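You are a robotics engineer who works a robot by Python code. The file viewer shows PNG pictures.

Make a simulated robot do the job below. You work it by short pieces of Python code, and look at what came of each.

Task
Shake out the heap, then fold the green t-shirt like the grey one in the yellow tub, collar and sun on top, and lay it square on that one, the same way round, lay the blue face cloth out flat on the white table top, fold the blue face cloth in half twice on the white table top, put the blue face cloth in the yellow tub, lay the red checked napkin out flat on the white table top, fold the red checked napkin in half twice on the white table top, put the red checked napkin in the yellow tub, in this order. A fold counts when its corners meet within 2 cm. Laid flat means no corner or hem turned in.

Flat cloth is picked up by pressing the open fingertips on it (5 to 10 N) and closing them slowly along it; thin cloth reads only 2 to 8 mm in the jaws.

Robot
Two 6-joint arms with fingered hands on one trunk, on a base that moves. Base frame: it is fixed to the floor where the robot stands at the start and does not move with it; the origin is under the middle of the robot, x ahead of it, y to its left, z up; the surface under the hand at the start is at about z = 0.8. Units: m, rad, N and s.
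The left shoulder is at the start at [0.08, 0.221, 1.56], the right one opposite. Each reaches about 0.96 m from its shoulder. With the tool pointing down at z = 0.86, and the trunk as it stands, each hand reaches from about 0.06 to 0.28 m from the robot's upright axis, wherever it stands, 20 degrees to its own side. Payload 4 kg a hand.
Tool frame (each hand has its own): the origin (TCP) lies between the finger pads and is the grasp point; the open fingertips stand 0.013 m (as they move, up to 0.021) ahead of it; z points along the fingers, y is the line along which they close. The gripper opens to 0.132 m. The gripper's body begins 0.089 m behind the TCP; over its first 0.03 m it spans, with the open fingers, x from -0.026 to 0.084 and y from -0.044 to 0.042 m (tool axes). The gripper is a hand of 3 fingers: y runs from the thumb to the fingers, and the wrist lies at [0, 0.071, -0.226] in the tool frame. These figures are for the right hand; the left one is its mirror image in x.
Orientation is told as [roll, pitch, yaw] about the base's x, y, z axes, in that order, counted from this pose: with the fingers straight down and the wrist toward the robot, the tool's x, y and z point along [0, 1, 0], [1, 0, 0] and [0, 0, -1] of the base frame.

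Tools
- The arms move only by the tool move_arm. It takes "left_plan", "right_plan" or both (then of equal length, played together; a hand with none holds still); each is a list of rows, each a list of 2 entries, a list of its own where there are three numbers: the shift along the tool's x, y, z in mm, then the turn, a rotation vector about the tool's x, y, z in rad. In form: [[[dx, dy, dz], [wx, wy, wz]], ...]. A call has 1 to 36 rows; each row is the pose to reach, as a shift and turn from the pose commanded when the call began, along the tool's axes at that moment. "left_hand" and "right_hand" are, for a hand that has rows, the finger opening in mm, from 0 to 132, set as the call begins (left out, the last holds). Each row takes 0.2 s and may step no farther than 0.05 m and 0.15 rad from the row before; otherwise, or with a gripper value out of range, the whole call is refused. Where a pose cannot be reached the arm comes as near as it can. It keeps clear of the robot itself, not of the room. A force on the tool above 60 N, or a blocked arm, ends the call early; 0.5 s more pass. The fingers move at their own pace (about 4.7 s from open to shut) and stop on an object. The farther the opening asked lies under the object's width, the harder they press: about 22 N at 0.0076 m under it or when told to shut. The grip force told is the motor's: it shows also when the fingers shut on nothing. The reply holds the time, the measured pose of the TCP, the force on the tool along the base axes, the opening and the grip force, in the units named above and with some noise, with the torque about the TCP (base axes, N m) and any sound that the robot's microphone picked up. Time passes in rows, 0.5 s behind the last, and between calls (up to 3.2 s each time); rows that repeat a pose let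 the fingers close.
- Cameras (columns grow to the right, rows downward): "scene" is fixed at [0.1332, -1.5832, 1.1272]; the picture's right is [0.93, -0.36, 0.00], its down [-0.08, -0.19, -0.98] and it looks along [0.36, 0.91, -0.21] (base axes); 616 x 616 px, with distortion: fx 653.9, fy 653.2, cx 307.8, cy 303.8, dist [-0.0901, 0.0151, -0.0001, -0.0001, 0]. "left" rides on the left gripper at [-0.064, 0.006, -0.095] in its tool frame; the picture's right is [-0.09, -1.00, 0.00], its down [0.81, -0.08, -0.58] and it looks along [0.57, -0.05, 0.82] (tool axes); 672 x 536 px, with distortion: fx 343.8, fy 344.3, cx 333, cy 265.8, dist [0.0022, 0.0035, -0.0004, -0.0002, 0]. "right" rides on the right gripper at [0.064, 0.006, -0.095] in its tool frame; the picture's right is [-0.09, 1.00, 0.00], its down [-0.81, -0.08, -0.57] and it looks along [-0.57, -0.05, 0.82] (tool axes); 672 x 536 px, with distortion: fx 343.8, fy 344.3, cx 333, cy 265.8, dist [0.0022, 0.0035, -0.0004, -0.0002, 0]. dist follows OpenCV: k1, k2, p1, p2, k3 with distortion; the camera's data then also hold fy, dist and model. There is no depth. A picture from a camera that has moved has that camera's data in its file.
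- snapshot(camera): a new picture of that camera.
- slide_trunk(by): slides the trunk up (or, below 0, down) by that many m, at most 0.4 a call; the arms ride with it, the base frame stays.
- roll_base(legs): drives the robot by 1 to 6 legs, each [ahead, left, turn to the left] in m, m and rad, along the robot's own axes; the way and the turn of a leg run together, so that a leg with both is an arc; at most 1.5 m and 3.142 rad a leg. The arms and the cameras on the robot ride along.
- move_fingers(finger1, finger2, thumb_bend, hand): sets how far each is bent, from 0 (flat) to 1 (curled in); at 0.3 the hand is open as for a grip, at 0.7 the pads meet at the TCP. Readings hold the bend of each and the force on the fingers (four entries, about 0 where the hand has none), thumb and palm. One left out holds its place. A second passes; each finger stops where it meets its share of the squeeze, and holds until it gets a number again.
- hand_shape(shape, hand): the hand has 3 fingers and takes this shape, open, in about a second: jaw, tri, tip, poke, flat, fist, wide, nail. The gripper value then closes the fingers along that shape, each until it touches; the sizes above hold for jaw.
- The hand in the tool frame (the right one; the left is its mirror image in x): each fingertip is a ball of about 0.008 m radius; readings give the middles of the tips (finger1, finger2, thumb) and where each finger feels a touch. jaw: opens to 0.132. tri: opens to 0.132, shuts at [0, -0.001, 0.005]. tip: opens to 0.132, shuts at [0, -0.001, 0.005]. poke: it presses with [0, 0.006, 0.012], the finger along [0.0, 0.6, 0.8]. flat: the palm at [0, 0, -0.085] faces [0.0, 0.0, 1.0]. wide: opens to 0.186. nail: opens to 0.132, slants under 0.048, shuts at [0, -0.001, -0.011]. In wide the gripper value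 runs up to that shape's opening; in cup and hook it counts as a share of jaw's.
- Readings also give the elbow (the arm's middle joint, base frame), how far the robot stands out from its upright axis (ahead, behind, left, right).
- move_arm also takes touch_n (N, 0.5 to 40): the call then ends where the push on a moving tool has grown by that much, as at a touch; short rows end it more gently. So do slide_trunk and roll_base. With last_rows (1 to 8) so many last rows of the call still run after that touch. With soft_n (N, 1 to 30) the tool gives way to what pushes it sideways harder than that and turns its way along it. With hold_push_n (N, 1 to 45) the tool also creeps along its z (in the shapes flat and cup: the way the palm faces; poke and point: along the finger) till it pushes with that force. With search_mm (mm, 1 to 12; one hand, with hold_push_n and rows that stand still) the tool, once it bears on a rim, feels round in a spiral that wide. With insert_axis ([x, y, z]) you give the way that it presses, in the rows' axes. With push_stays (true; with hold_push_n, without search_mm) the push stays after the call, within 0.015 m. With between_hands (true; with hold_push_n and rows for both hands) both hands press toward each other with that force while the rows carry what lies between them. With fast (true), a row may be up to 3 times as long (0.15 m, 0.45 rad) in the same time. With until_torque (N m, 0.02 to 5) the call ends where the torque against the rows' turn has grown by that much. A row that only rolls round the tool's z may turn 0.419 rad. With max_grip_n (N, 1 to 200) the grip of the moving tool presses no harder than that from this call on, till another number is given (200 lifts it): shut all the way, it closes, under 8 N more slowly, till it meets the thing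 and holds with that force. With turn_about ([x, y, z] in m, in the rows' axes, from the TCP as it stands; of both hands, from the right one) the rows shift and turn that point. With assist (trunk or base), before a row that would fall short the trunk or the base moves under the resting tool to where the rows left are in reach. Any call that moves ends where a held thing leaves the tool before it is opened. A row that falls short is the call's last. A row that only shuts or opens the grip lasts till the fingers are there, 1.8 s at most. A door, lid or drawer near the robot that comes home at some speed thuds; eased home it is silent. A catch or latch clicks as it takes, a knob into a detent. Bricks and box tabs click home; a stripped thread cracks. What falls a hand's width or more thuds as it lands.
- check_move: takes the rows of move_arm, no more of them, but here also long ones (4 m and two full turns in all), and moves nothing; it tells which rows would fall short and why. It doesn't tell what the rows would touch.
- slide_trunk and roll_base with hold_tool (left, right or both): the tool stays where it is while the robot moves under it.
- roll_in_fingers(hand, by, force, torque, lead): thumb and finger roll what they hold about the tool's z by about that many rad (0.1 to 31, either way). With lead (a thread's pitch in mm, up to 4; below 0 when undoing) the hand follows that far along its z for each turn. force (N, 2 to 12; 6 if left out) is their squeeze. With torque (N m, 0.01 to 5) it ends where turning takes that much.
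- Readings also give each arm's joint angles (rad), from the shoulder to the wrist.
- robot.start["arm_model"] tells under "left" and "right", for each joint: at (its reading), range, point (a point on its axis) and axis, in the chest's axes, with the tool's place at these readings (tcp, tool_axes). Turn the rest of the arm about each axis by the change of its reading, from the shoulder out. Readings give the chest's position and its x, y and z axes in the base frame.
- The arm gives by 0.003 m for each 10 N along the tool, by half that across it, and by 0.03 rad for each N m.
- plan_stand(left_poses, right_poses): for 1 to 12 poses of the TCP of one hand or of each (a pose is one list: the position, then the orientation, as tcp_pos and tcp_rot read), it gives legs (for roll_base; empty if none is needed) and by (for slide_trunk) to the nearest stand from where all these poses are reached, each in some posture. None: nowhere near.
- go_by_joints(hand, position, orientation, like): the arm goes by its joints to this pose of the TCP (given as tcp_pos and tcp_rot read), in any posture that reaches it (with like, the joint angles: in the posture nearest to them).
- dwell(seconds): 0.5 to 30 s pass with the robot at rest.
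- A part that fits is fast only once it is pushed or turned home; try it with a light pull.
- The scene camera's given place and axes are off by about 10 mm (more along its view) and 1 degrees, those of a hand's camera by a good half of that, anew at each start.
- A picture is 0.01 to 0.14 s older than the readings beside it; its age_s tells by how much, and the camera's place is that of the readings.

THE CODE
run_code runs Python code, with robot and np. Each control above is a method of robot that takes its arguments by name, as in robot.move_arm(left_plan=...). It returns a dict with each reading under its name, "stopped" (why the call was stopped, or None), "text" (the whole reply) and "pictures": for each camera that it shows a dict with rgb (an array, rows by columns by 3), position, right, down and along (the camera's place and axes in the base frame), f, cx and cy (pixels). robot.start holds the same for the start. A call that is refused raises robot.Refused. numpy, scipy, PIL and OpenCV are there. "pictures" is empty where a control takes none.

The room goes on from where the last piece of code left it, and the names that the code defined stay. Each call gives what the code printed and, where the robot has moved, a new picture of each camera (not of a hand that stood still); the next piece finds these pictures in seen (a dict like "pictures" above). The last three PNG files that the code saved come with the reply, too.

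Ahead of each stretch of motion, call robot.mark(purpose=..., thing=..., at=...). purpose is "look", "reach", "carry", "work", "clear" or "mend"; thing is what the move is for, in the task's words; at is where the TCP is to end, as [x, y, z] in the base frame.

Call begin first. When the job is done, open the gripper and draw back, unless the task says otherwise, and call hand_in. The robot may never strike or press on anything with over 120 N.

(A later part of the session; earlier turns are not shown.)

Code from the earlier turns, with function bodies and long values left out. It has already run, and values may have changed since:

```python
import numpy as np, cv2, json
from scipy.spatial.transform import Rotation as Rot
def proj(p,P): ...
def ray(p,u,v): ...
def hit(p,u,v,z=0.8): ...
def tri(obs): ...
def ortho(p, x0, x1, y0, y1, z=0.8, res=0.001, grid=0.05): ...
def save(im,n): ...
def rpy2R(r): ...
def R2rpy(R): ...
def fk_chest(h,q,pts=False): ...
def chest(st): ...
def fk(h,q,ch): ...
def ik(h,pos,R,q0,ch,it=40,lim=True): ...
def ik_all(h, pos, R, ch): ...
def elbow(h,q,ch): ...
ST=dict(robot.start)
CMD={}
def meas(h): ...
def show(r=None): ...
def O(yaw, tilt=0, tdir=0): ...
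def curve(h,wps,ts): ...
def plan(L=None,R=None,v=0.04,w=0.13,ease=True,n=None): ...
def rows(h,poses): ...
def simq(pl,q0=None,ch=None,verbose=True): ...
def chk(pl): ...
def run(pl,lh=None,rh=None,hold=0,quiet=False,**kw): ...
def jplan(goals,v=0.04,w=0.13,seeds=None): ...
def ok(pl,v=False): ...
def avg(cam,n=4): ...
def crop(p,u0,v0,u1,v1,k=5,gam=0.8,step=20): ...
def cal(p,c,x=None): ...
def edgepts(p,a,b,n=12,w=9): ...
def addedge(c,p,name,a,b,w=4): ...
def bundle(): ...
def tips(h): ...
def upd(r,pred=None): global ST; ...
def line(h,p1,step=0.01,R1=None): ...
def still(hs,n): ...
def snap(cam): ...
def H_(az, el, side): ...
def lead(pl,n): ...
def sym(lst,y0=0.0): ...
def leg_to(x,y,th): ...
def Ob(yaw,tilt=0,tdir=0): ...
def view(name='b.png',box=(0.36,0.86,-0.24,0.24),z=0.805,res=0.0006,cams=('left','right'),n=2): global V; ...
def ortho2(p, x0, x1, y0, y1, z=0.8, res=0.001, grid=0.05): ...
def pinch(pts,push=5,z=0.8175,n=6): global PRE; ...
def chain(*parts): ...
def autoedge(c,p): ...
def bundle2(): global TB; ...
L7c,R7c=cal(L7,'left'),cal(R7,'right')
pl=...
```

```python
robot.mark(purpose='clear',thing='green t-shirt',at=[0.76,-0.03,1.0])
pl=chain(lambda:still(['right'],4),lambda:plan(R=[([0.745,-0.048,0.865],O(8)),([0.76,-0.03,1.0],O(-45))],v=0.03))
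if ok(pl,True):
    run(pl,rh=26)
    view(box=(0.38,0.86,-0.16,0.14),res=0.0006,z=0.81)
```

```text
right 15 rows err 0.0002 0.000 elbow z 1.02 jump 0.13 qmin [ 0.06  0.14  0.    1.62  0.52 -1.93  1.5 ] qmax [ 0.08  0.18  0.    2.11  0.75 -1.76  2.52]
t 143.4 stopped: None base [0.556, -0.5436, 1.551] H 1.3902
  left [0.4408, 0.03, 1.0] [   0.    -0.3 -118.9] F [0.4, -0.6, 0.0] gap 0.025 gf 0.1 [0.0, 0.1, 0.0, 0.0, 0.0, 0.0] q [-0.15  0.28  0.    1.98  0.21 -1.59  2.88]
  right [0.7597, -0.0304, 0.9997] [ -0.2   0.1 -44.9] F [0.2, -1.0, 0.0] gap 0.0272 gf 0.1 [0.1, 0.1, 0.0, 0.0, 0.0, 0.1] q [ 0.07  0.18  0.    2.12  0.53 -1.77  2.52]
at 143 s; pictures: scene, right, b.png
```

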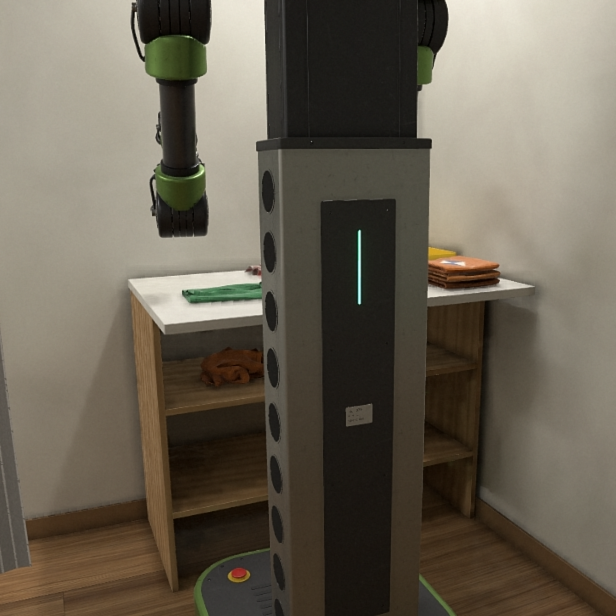

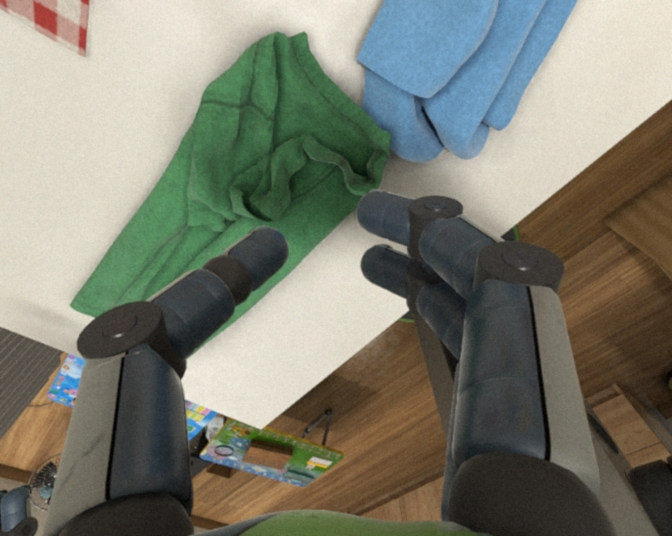

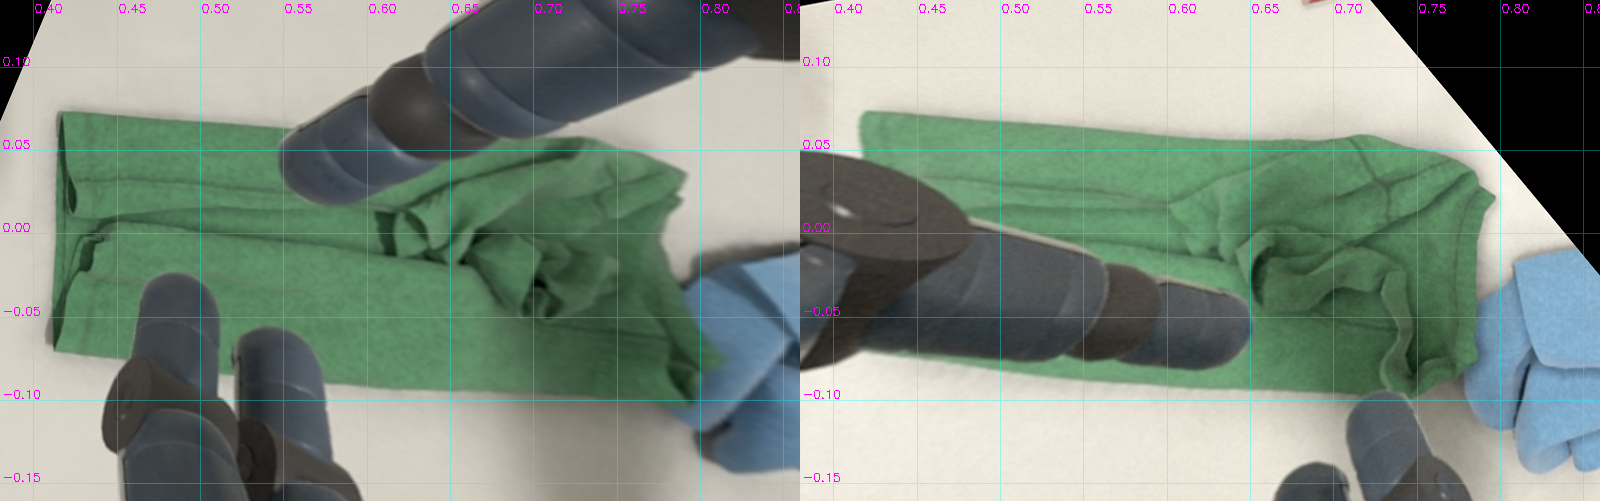

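```python
pl=plan(L=[([0.425,-0.057,0.86],O(224))],R=[([0.775,0.029,0.865],O(14))],v=0.03)
good=ok(pl,True)
def rigid(P,Rm,c0,path,hz):
    # path: list of (centre, dangle deg); returns waypoints for a point P carried rigidly
    out=[]
    for c,a in path:
        Z=Rot.from_euler('z',a,degrees=True);p=np.r_[c,0]+Z.apply(np.r_[np.array(P[:2])-c0,0]);p[2]=hz;out.append((p,Z.as_matrix()@Rm))
    return out
c0=np.array([0.602,-0.012]);path=[((0.585,-0.011),-3),((0.565,-0.011),-14),((0.555,-0.014),-32),((0.552,-0.018),-50),((0.55,-0.021),-68),((0.55,-0.023),-86)]
def turnplan():
    L=rigid(CMD['left'][0],CMD['left'][1],c0,path,0.826);R=rigid(CMD['right'][0],CMD['right'][1],c0,path,0.828)
    L=[(p,O(224+a*0.85,-a*0.25,90)) for (p,r),(c,a) in zip(L,path)]
    R=[(p,O(14+a*0.78)) for (p,r),(c,a) in zip(R,path)]
    return plan(L=L,R=R,v=0.02,w=0.09)
full=chain(lambda:pl,turnplan);simq(full);print(full['left'][-1][0],full['right'][-1][0],len(full['left']))
if good:
    robot.mark(purpose='reach',thing='green t-shirt (shoulder and hem corner)',at=[0.775,0.029,0.817])
    run(pl,lh=26,rh=26)
    view(box=(0.38,0.86,-0.13,0.11),res=0.0006,z=0.808)
```

```text
left 10 rows err 0.0001 0.000 elbow z 1.01 jump 0.06 qmin [-0.14 -0.05  0.    1.94  0.23 -1.57  2.47] qmax [-0.09  0.27  0.    1.98  0.44 -1.34  2.86]
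right 10 rows err 0.0000 0.000 elbow z 1.03 jump 0.14 qmin [ 0.07  0.19  0.    1.4   0.55 -1.97  1.42] qmax [ 0.11  0.38  0.    2.08  0.74 -1.77  2.47]
left 29 rows err 0.0001 0.000 elbow z 1.01 jump 0.12 qmin [-0.15 -0.06  0.    1.03  0.23 -1.57  1.09] qmax [ 0.07  0.54  0.    1.98  0.7  -1.28  2.86]
right 29 rows err 0.0029 0.032 elbow z 1.01 jump 0.17 qmin [-0.57 -0.34  0.    1.35  0.07 -1.97  1.4 ] qmax [ 0.11  0.38  0.    2.11  0.74 -1.07  3.  ]
[0.49276272 0.1504298  0.826     ] [ 0.602968   -0.19271857  0.828     ] 29
t 145.9 stopped: None base [0.556, -0.5436, 1.551] H 1.3902
  left [0.4246, -0.0566, 0.8598] [-1.000e-01 -2.000e-01 -1.359e+02] F [0.2, 0.5, 0.4] gap 0.0266 gf 0.1 [0.0, 0.0, 0.0, 0.1, 0.0, 0.0] q [-0.09 -0.06  0.    1.96  0.43 -1.34  2.47]
  right [0.7752, 0.0292, 0.8653] [-0.1 -0.1 14. ] F [-0.1, -0.6, 0.2] gap 0.0272 gf 0.0 [0.0, 0.0, 0.0, 0.1, 0.0, 0.1] q [ 0.11  0.37  0.    1.42  0.71 -1.98  1.43]
at 146 s; pictures: scene, right, left, b.png
```

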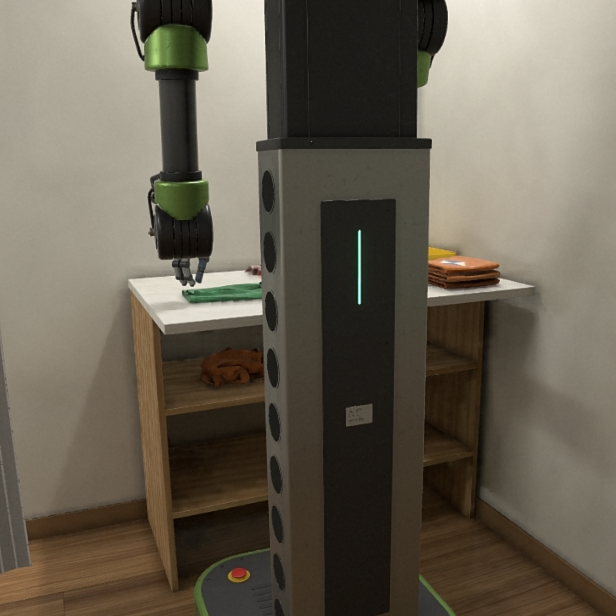

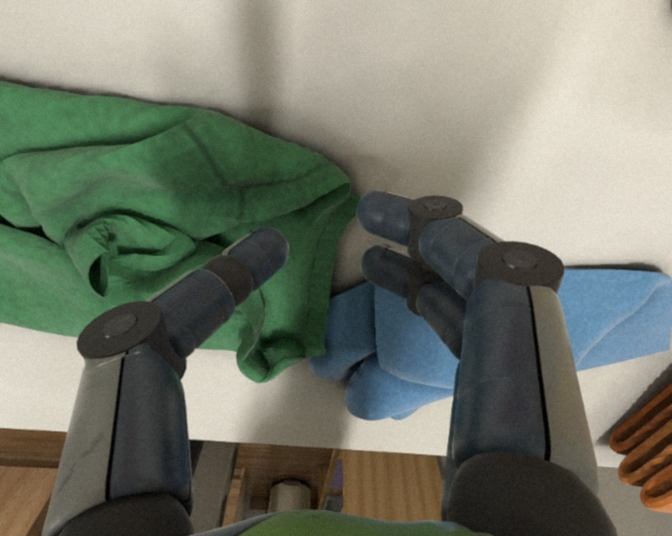

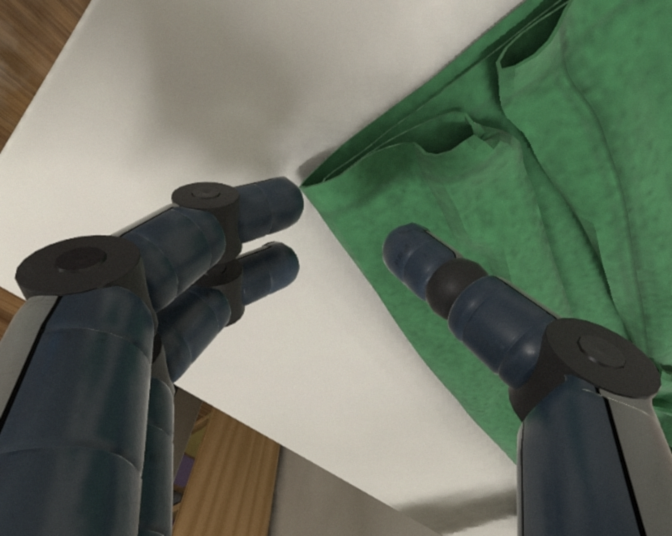

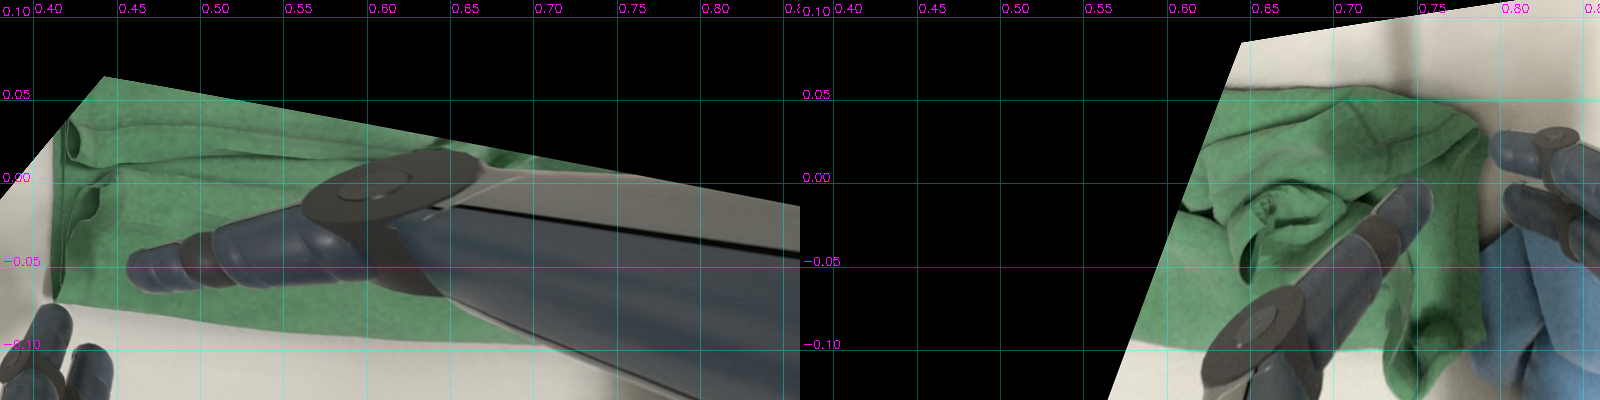

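```python
pinch({'left':(0.425,-0.058),'right':(0.776,0.03)},push=6,z=0.819)
```

```text
t 148.1 stopped: None base [0.556, -0.5436, 1.551] H 1.3903
  left [0.425, -0.0587, 0.8175] [-1.000e-01 -1.000e-01 -1.359e+02] F [0.8, 0.6, 2.7] gap 0.0266 gf 0.1 [0.0, 0.0, 0.0, 0.1, 0.0, 0.1] q [-0.09 -0.09  0.    1.86  0.44 -1.23  2.42]
  right [0.7764, 0.0308, 0.8176] [ 0.3 -0.3 14. ] F [-0.3, -0.9, 3.4] gap 0.0272 gf 0.0 [0.1, 0.0, 0.0, 0.0, 0.0, 0.1] q [ 0.11  0.37  0.    1.29  0.67 -1.87  1.33]
t 151.8 stopped: None base [0.556, -0.5436, 1.551] H 1.3903
  left [0.426, -0.0578, 0.8168] [  -0.2    0.4 -136.2] F [1.2, 1.4, 6.3] gap 0.0 gf 21.7 [0.1, 0.1, 0.0, 0.1, 0.1, 0.0] q [-0.09 -0.09  0.    1.85  0.46 -1.22  2.4 ]
  right [0.7767, 0.0308, 0.8166] [ 0.4 -0.3 14. ] F [-0.7, -0.6, 6.0] gap 0.0 gf 22.3 [0.0, 0.1, 0.1, 0.1, 0.0, 0.0] q [ 0.11  0.37  0.    1.28  0.67 -1.86  1.32]
at 152 s; pictures: scene, right, left, a.png
```

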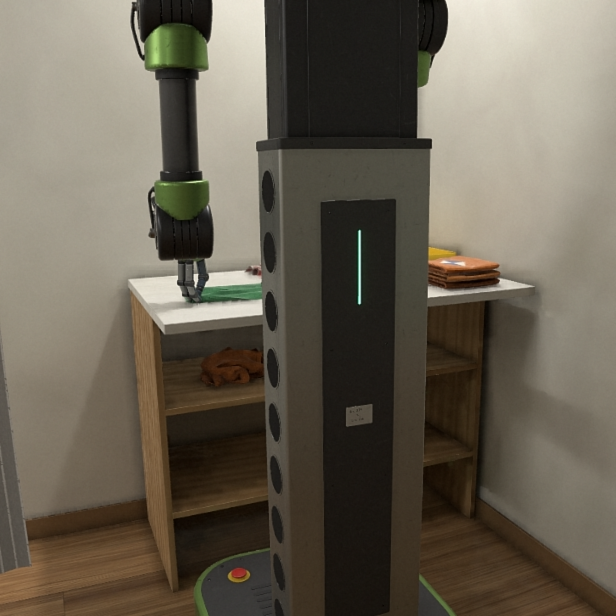

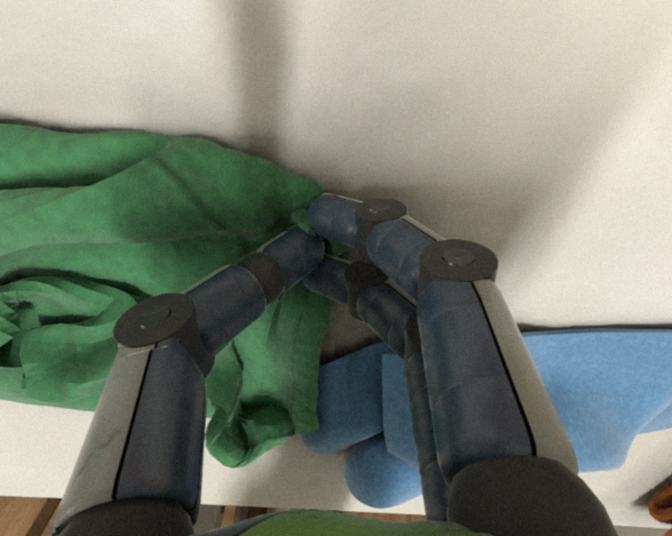

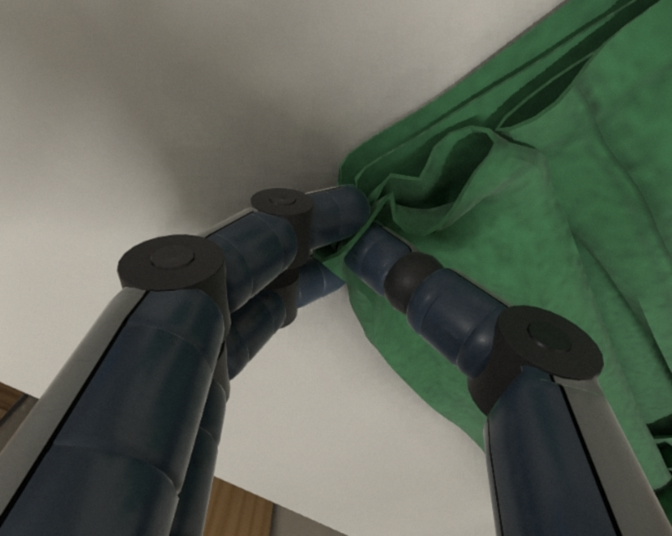

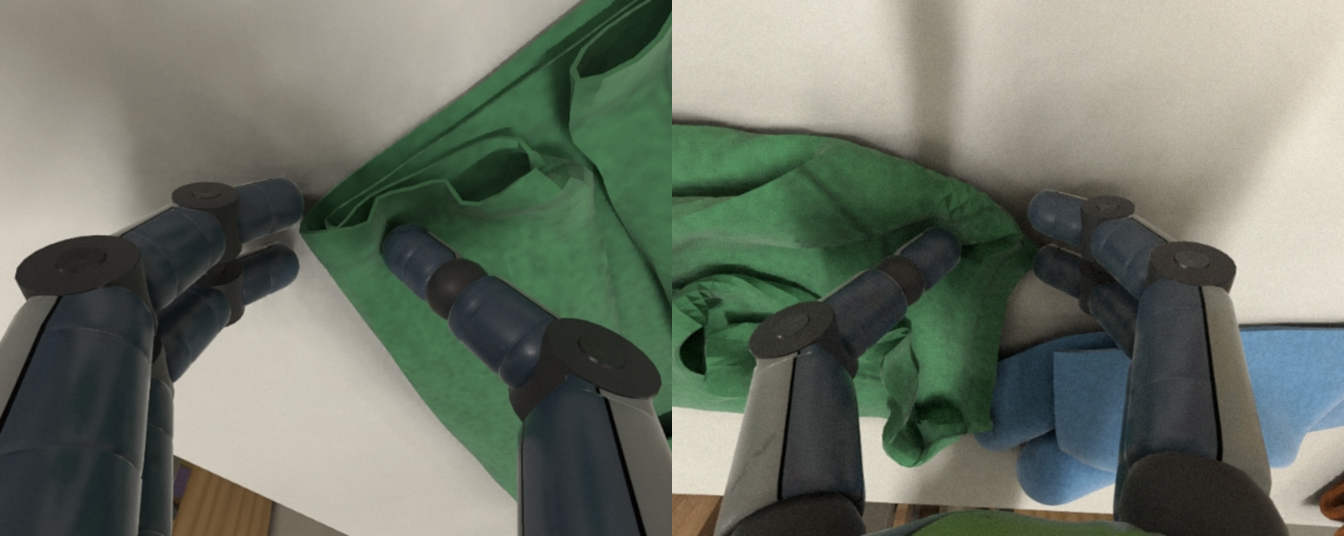

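```python
PL=CMD['left'][0]+[0.003,0.001,0];PR=CMD['right'][0]-[0.003,0.001,0]
L=rigid(PL,CMD['left'][1],c0,path,0.824);R=rigid(PR,CMD['right'][1],c0,path,0.826)
L=[(p,O(224+a*0.85,-a*0.25,90)) for (p,r),(c,a) in zip(L,path)]
R=[(p,O(14+a*0.73)) for (p,r),(c,a) in zip(R,path)]
pl=plan(L=L[:3],R=R[:3],v=0.016,w=0.08)
robot.mark(purpose='work',thing='green t-shirt (turn the strip for the last fold)',at=R[-1][0].round(3).tolist())
if ok(pl,True): run(pl)
```

```text
left 10 rows err 0.0001 0.000 elbow z 1.01 jump 0.09 qmin [-0.08 -0.07  0.    1.54  0.47 -1.42  1.77] qmax [ 0.06  0.18  0.    1.83  0.69 -1.23  2.38]
right 10 rows err 0.0001 0.000 elbow z 1.02 jump 0.07 qmin [ 0.02  0.02  0.    1.28  0.68 -1.85  1.34] qmax [ 0.1   0.37  0.    1.76  0.71 -1.65  1.8 ]
t 154.6 stopped: None base [0.556, -0.5436, 1.551] H 1.3902
  left [0.3833, 0.0392, 0.8208] [  -7.3    1.8 -163.2] F [0.4, -0.4, 0.4] gap 0.0 gf 21.6 [0.0, 0.0, 0.1, 0.0, 0.0, 0.1] q [ 0.06  0.17  0.    1.56  0.68 -1.43  1.78]
  right [0.7228, -0.0691, 0.8245] [-0.1 -0.3 -9.4] F [0.3, -0.3, 0.2] gap 0.0 gf 21.8 [0.0, 0.0, 0.0, 0.0, 0.0, 0.0] q [ 0.02  0.01  0.    1.78  0.69 -1.66  1.81]
at 155 s; pictures: scene, right, left
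```

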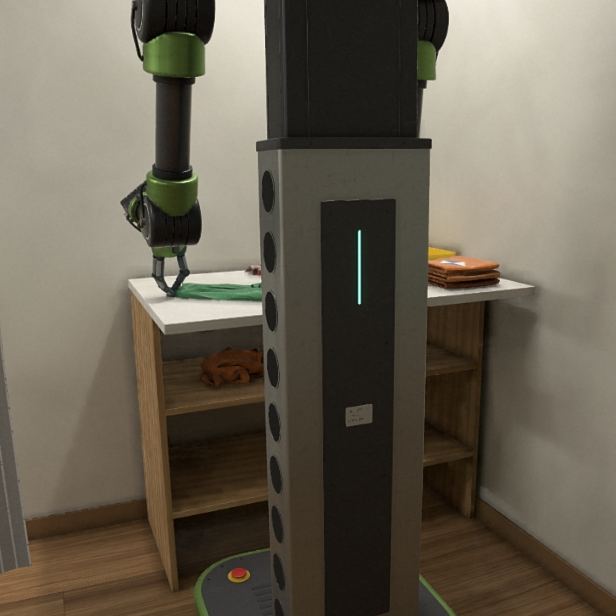

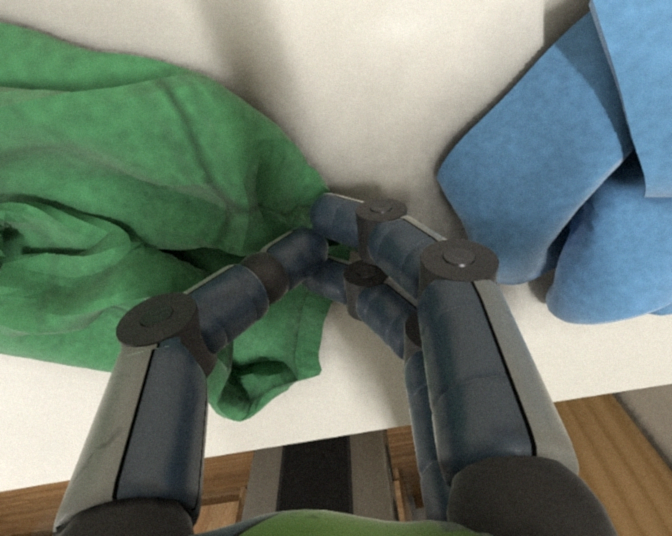

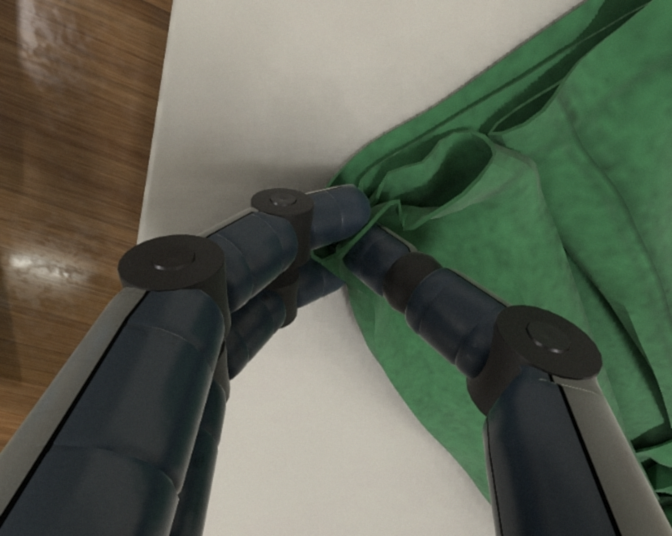

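```python
pl=plan(L=L[3:],R=R[3:],v=0.018,w=0.09)
if ok(pl,True):
    run(pl)
    view(box=(0.42,0.70,-0.25,0.22),res=0.0006,z=0.81)
```

```text
left 12 rows err 0.0002 0.000 elbow z 1.03 jump 0.07 qmin [-0.15  0.2   0.    1.04  0.59 -1.49  1.09] qmax [ 0.06  0.53  0.    1.52  0.7  -1.43  1.75]
right 12 rows err 0.0000 0.000 elbow z 1.01 jump 0.15 qmin [-0.54 -0.33  0.    1.79  0.15 -1.64  1.83] qmax [ 0.01 -0.    0.    2.09  0.69 -1.08  2.92]
t 159.3 stopped: None base [0.556, -0.5436, 1.551] H 1.3902
  left [0.4934, 0.1465, 0.8252] [-19.1  -9.9 152.7] F [0.0, 0.0, 0.0] gap 0.0 gf 22.1 [0.0, 0.1, 0.1, 0.0, 0.0, 0.0] q [-0.15  0.51  0.    1.08  0.6  -1.5   1.1 ]
  right [0.6038, -0.1919, 0.8258] [ -0.3  -0.1 -48.6] F [0.2, -0.5, 0.4] gap 0.0 gf 21.8 [0.0, 0.0, 0.0, 0.0, 0.1, 0.1] q [-0.55 -0.34  0.    2.1   0.15 -1.08  2.92]
at 160 s; pictures: scene, right, left, b.png
```

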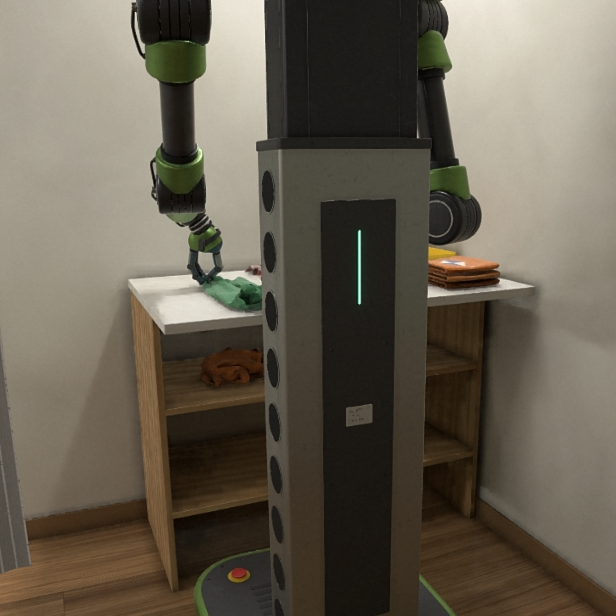

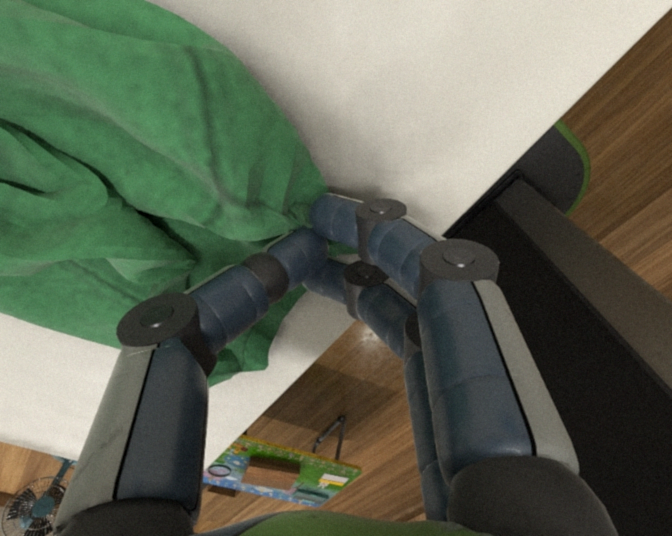

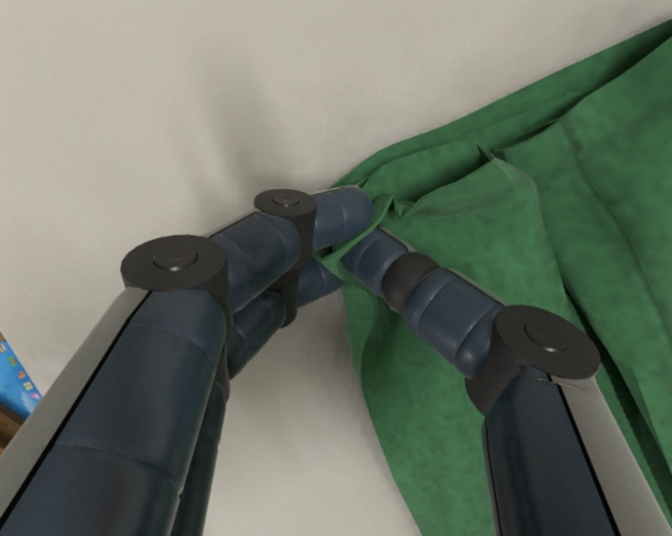

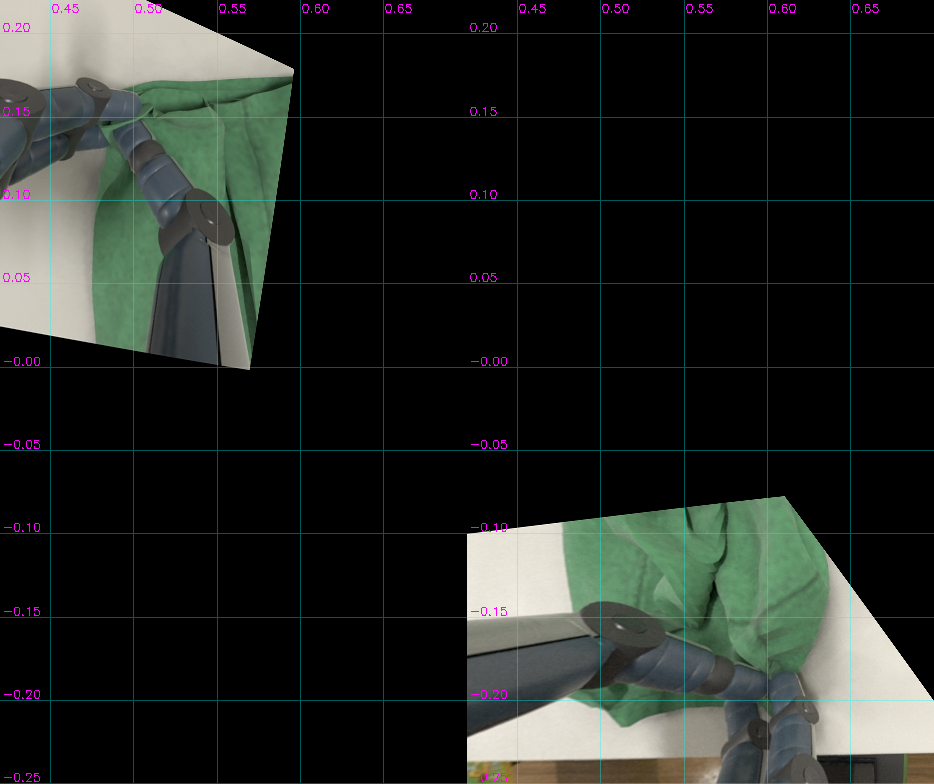

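```python
robot.mark(purpose='reach',thing='green t-shirt (other shoulder)',at=[0.47,-0.09,0.99])
pl=chain(lambda:plan(L=[([0.487,0.151,0.827],None)],n=4,ease=False),lambda:plan(L=[([0.476,0.158,0.85],O(156,18,90)),([0.46,0.08,0.95],O(190,8,90)),([0.46,-0.06,1.0],Ob(138))],v=0.035))
if ok(pl,True):
    run(pl,lh=26)
    view(box=(0.42,0.70,-0.25,0.22),res=0.0005,z=0.81)
```

```text
left 17 rows err 0.0002 0.000 elbow z 1.02 jump 0.16 qmin [-0.19  0.11  0.    1.03  0.34 -1.68  1.08] qmax [-0.09  0.57  0.    2.21  0.66 -1.49  2.75]
t 163.7 stopped: None base [0.556, -0.5436, 1.551] H 1.3902
  left [0.4596, -0.0608, 1.0] [-3.000e-01  1.000e-01 -1.334e+02] F [0.1, 0.3, -0.7] gap 0.0265 gf 0.0 [0.1, 0.1, 0.1, 0.0, 0.0, 0.0] q [-0.2   0.1   0.    2.22  0.34 -1.69  2.75]
  right [0.6037, -0.1919, 0.8258] [ -0.3  -0.1 -48.6] F [0.1, -0.8, 0.1] gap 0.0 gf 22.6 [0.1, 0.0, 0.0, 0.0, 0.0, 0.0] q [-0.54 -0.34  0.    2.1   0.15 -1.08  2.92]
at 164 s; pictures: scene, left, b.png
```

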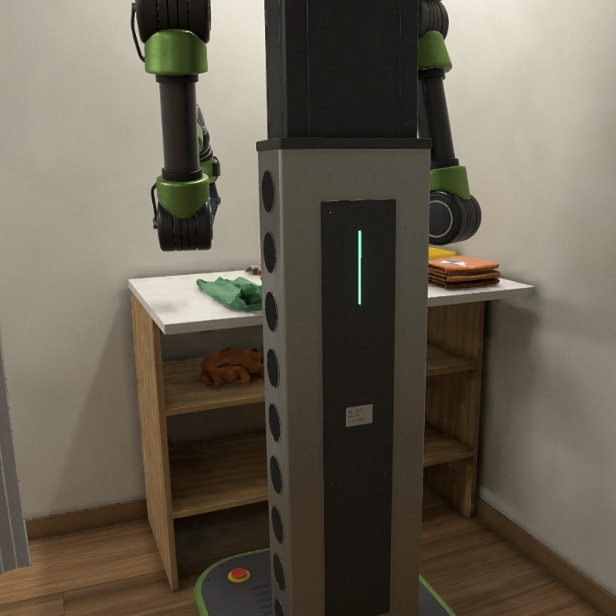

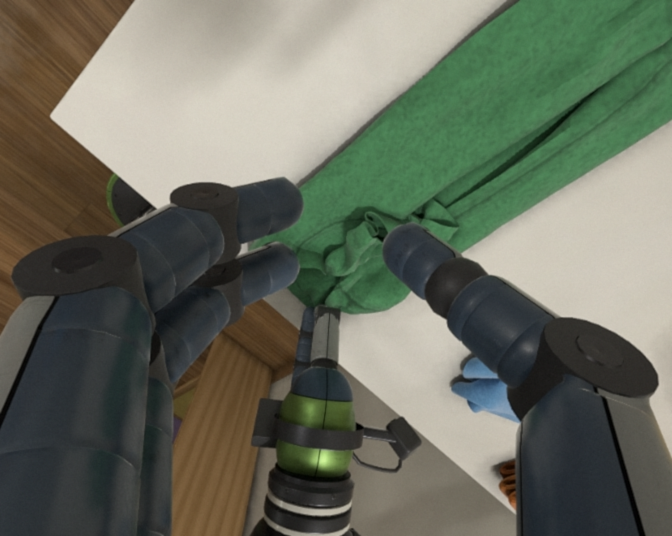

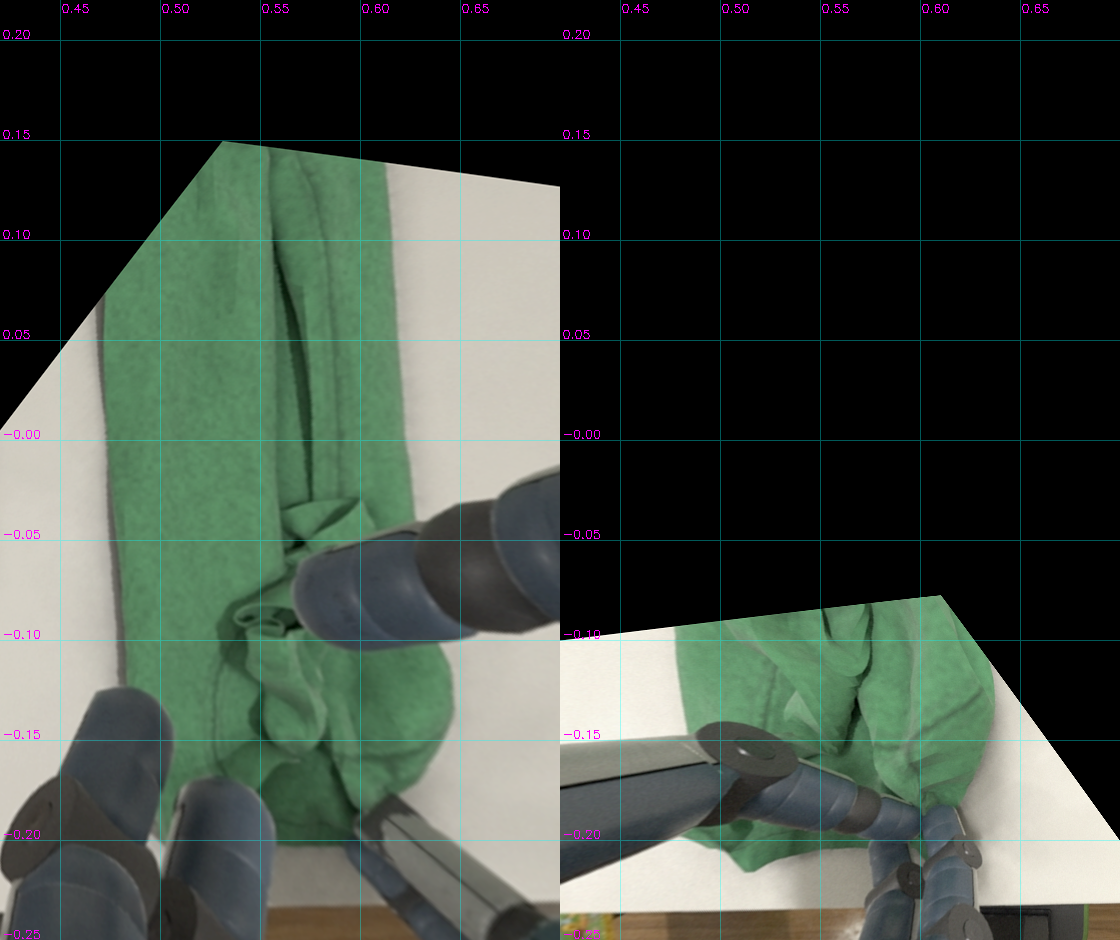

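```python
def chH(H):
    c=chest(ST);return (np.r_[c[0][:2],H],c[1])
def foldplan(xl,xr,yl,yr,ye=0.135):
    Ls=[];Rs=[]
    for f,z,yaw,t,sp in [(0.06,0.855,134,-5,0),(0.25,0.895,136,-12,0.002),(0.5,0.905,141,-22,0.004),(0.8,0.88,147,-34,0.004),(1.0,0.845,150,-42,0.004)]:
        Ls.append(([xl-sp-0.014*f,yl+(ye-yl)*f,z],Ob(yaw,t)));Rs.append(([xr+sp-0.014*f,yr+(ye-yr)*f,z],Ob(-yaw,t)))
    return plan(L=Ls,R=Rs,v=0.022,w=0.07)
for H in(1.30,1.26,1.22):
    full=chain(lambda:plan(L=[([0.5,-0.185,0.818],Ob(132,6,-90))],R=[(CMD['right'][0],None)]),lambda:foldplan(0.5,0.604,-0.185,-0.192))
    print(H);simq({h:p[8:] for h,p in full.items()},ch=chH(H))
```

```text
1.3
left 19 rows err 0.0335 0.018 elbow z 0.92 jump 0.40 qmin [-0.37 -0.29  0.    0.42  0.3  -1.88  2.74] qmax [-0.14  1.04  0.    2.32  0.39 -1.37  2.93]
right 19 rows err 0.0407 0.022 elbow z 0.92 jump 0.58 qmin [-0.52 -0.25  0.    0.13  0.16 -1.85  2.86] qmax [-0.22  1.19  0.    2.32  0.36 -1.31  3.  ]
1.26
left 19 rows err 0.0207 0.011 elbow z 0.88 jump 0.59 qmin [-0.37 -0.24  0.    0.03  0.3  -1.97  2.79] qmax [-0.14  1.27  0.    2.4   0.4  -1.36  2.97]
right 19 rows err 0.0336 0.030 elbow z 0.88 jump 0.46 qmin [-0.52 -0.19  0.    0.42  0.16 -1.94  2.93] qmax [-0.22  1.1   0.    2.4   0.37 -1.51  3.  ]
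1.22
left 19 rows err 0.0148 0.062 elbow z 0.84 jump 0.37 qmin [-0.37 -0.17  0.    0.38  0.31 -2.01  2.84] qmax [-0.14  1.16  0.    2.48  0.42 -1.58  3.  ]
right 19 rows err 0.0229 0.068 elbow z 0.84 jump 0.61 qmin [-0.52 -0.12  0.    0.03  0.16 -2.01  2.89] qmax [-0.22  1.34  0.    2.47  0.38 -1.38  3.  ]
at 164 s; pictures: none, as the robot has not moved
```

```python
pl=plan(L=[([0.485,-0.16,0.92],Ob(132,4,-90)),([0.497,-0.183,0.868],Ob(130,6,-90))],v=0.03)
if ok(pl,True):
    robot.mark(purpose='reach',thing='green t-shirt (other shoulder)',at=[0.497,-0.183,0.818])
    run(pl,lh=30)
    view(box=(0.43,0.66,-0.25,-0.08),res=0.0003,z=0.81)
```

```text
left 8 rows err 0.0001 0.000 elbow z 1.01 jump 0.09 qmin [-0.32 -0.35  0.    2.21  0.34 -1.67  2.6 ] qmax [-0.2   0.07  0.    2.31  0.45 -1.22  2.74]
t 165.8 stopped: None base [0.556, -0.5436, 1.551] H 1.3902
  left [0.4974, -0.1833, 0.8674] [   4.     4.5 -140.9] F [0.5, 0.1, 0.1] gap 0.0301 gf 0.0 [0.0, 0.1, 0.0, 0.0, 0.0, 0.1] q [-0.33 -0.36  0.    2.22  0.45 -1.22  2.61]
  right [0.6036, -0.1922, 0.8259] [ -0.3  -0.1 -48.6] F [-0.1, -0.6, 0.2] gap 0.0 gf 22.0 [0.0, 0.0, 0.0, 0.1, 0.1, 0.0] q [-0.54 -0.34  0.    2.1   0.15 -1.08  2.92]
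at 166 s; pictures: scene, left, b.png
```

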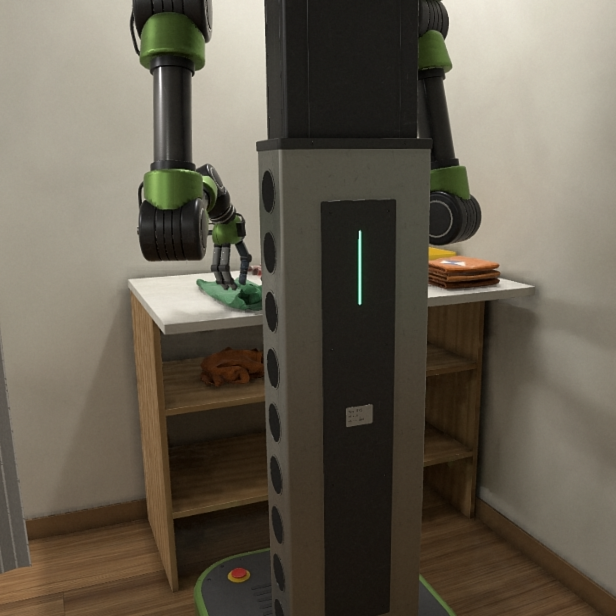

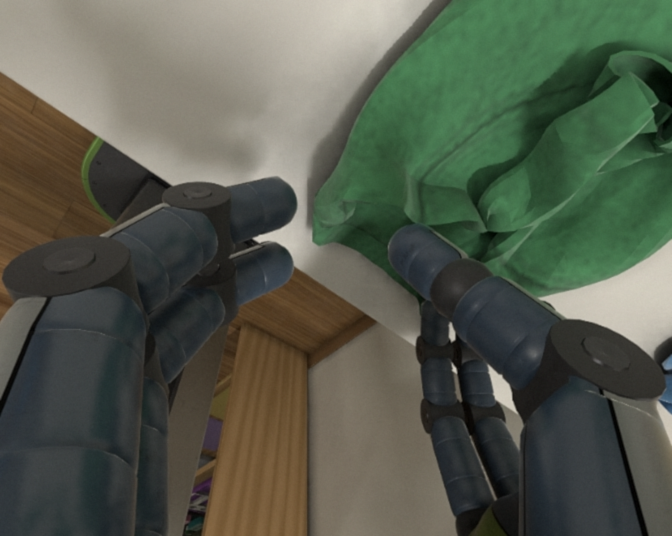

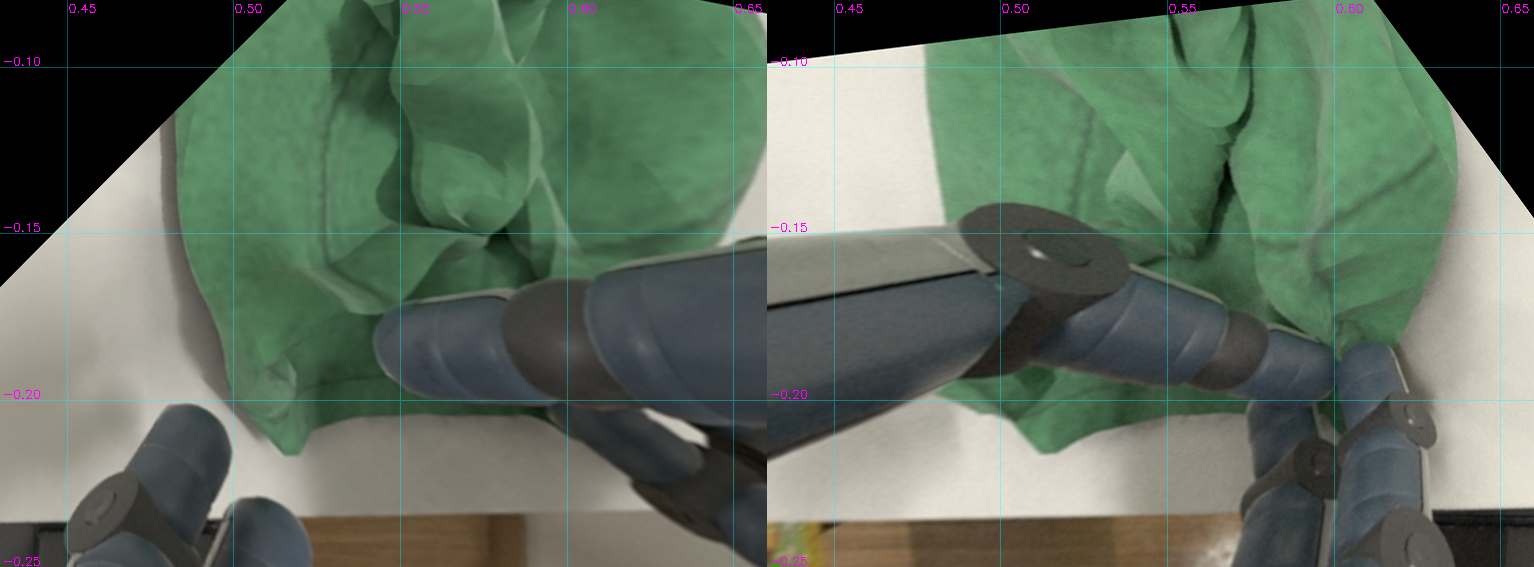

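```python
pl=plan(L=[([0.506,-0.189,0.84],Ob(134,6,-90)),([0.506,-0.189,0.819],None)],v=0.015)
if ok(pl,True):
    run(pl,quiet=True);run(still(['left'],2),hold_push_n=5);save(snap('left')['rgb'],'a.png')
    run(still(['left'],6),lh=0,hold_push_n=5)
```

```text
left 5 rows err 0.0001 0.000 elbow z 1.03 jump 0.06 qmin [-0.38 -0.37  0.    2.08  0.39 -1.19  2.62] qmax [-0.34 -0.35  0.    2.19  0.44 -1.04  2.69]
t 168.7 stopped: None base [0.556, -0.5436, 1.551] H 1.3902
  left [0.5061, -0.1885, 0.8177] [   4.2    4.3 -137. ] F [0.2, 0.2, 1.4] gap 0.0302 gf 0.2 [0.0, 0.0, 0.1, 0.1, 0.0, 0.1] q [-0.39 -0.38  0.    2.09  0.39 -1.03  2.67]
  right [0.6036, -0.1922, 0.8259] [ -0.3  -0.1 -48.6] F [0.0, -0.7, 0.3] gap 0.0 gf 21.5 [0.0, 0.0, 0.0, 0.0, 0.1, 0.0] q [-0.54 -0.34  0.    2.1   0.15 -1.08  2.92]
t 172.3 stopped: None base [0.556, -0.5436, 1.551] H 1.3902
  left [0.5067, -0.1887, 0.8163] [   4.2    4.4 -137. ] F [0.6, -0.3, 4.5] gap 0.0 gf 22.3 [0.0, 0.1, 0.0, 0.1, 0.0, 0.1] q [-0.39 -0.38  0.    2.09  0.4  -1.02  2.67]
  right [0.6038, -0.1925, 0.826] [ -0.3  -0.1 -48.6] F [0.3, -0.8, 0.6] gap 0.0 gf 22.2 [0.0, 0.0, 0.1, 0.1, 0.0, 0.0] q [-0.54 -0.34  0.    2.1   0.15 -1.08  2.92]
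at 172 s; pictures: scene, left, a.png
```

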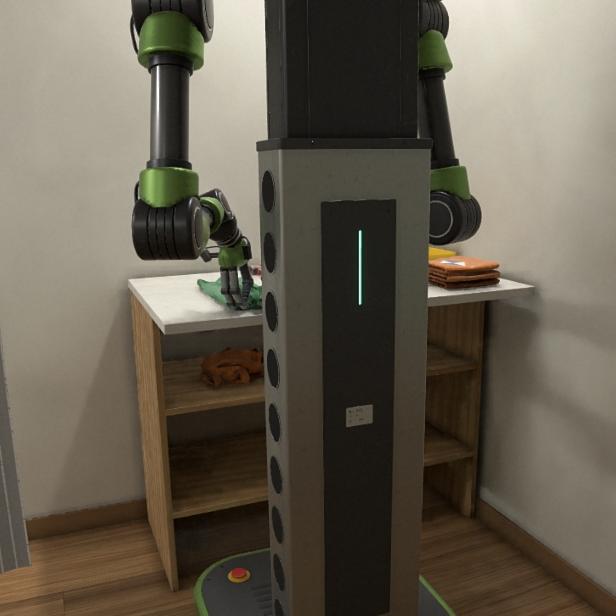

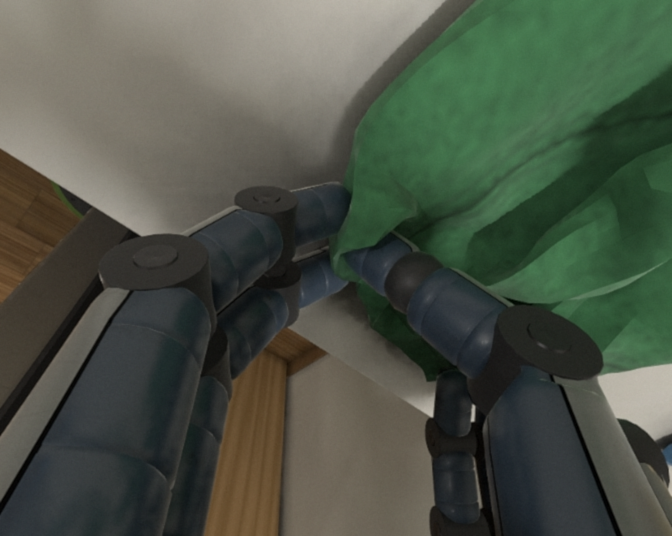

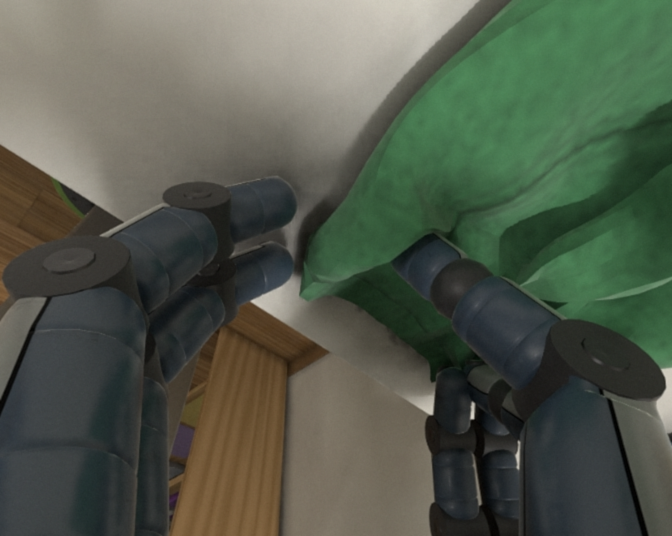

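```python
robot.mark(purpose='work',thing='green t-shirt (fold in half)',at=[0.595,0.175,0.84])
pl=plan(L=[([0.505,-0.178,0.853],Ob(134,6,-110)),([0.501,-0.135,0.905],Ob(136,9,-145)),([0.498,-0.075,0.945],Ob(140,-16))],R=[([0.604,-0.18,0.855],Ob(-135,-3)),([0.604,-0.135,0.905],Ob(-136,-8)),([0.604,-0.075,0.945],Ob(-140,-16))],v=0.02,w=0.07)
if ok(pl,True):
    run(pl)
```

```text
left 11 rows err 0.0002 0.000 elbow z 1.01 jump 0.08 qmin [-0.38 -0.36  0.    1.95  0.34 -1.72  2.67] qmax [-0.27  0.18  0.    2.16  0.41 -1.06  2.89]
right 11 rows err 0.0002 0.000 elbow z 1.01 jump 0.08 qmin [-0.52 -0.32  0.    1.92  0.17 -1.7   2.85] qmax [-0.33  0.2   0.    2.13  0.32 -1.12  2.94]
t 175.0 stopped: None base [0.556, -0.5436, 1.551] H 1.3902
  left [0.4977, -0.0751, 0.9438] [  10.3  -12.5 -132.1] F [0.4, -0.8, -0.5] gap 0.0 gf 22.0 [0.0, 0.1, 0.0, 0.1, 0.0, 0.0] q [-0.27  0.16  0.    1.97  0.33 -1.73  2.9 ]
  right [0.6044, -0.0752, 0.9455] [-10.5 -11.8 -50.2] F [-0.9, -0.5, -0.6] gap 0.0 gf 21.9 [0.1, 0.0, 0.0, 0.0, 0.0, 0.0] q [-0.33  0.18  0.    1.95  0.31 -1.7   2.95]
at 175 s; pictures: scene, right, left
```

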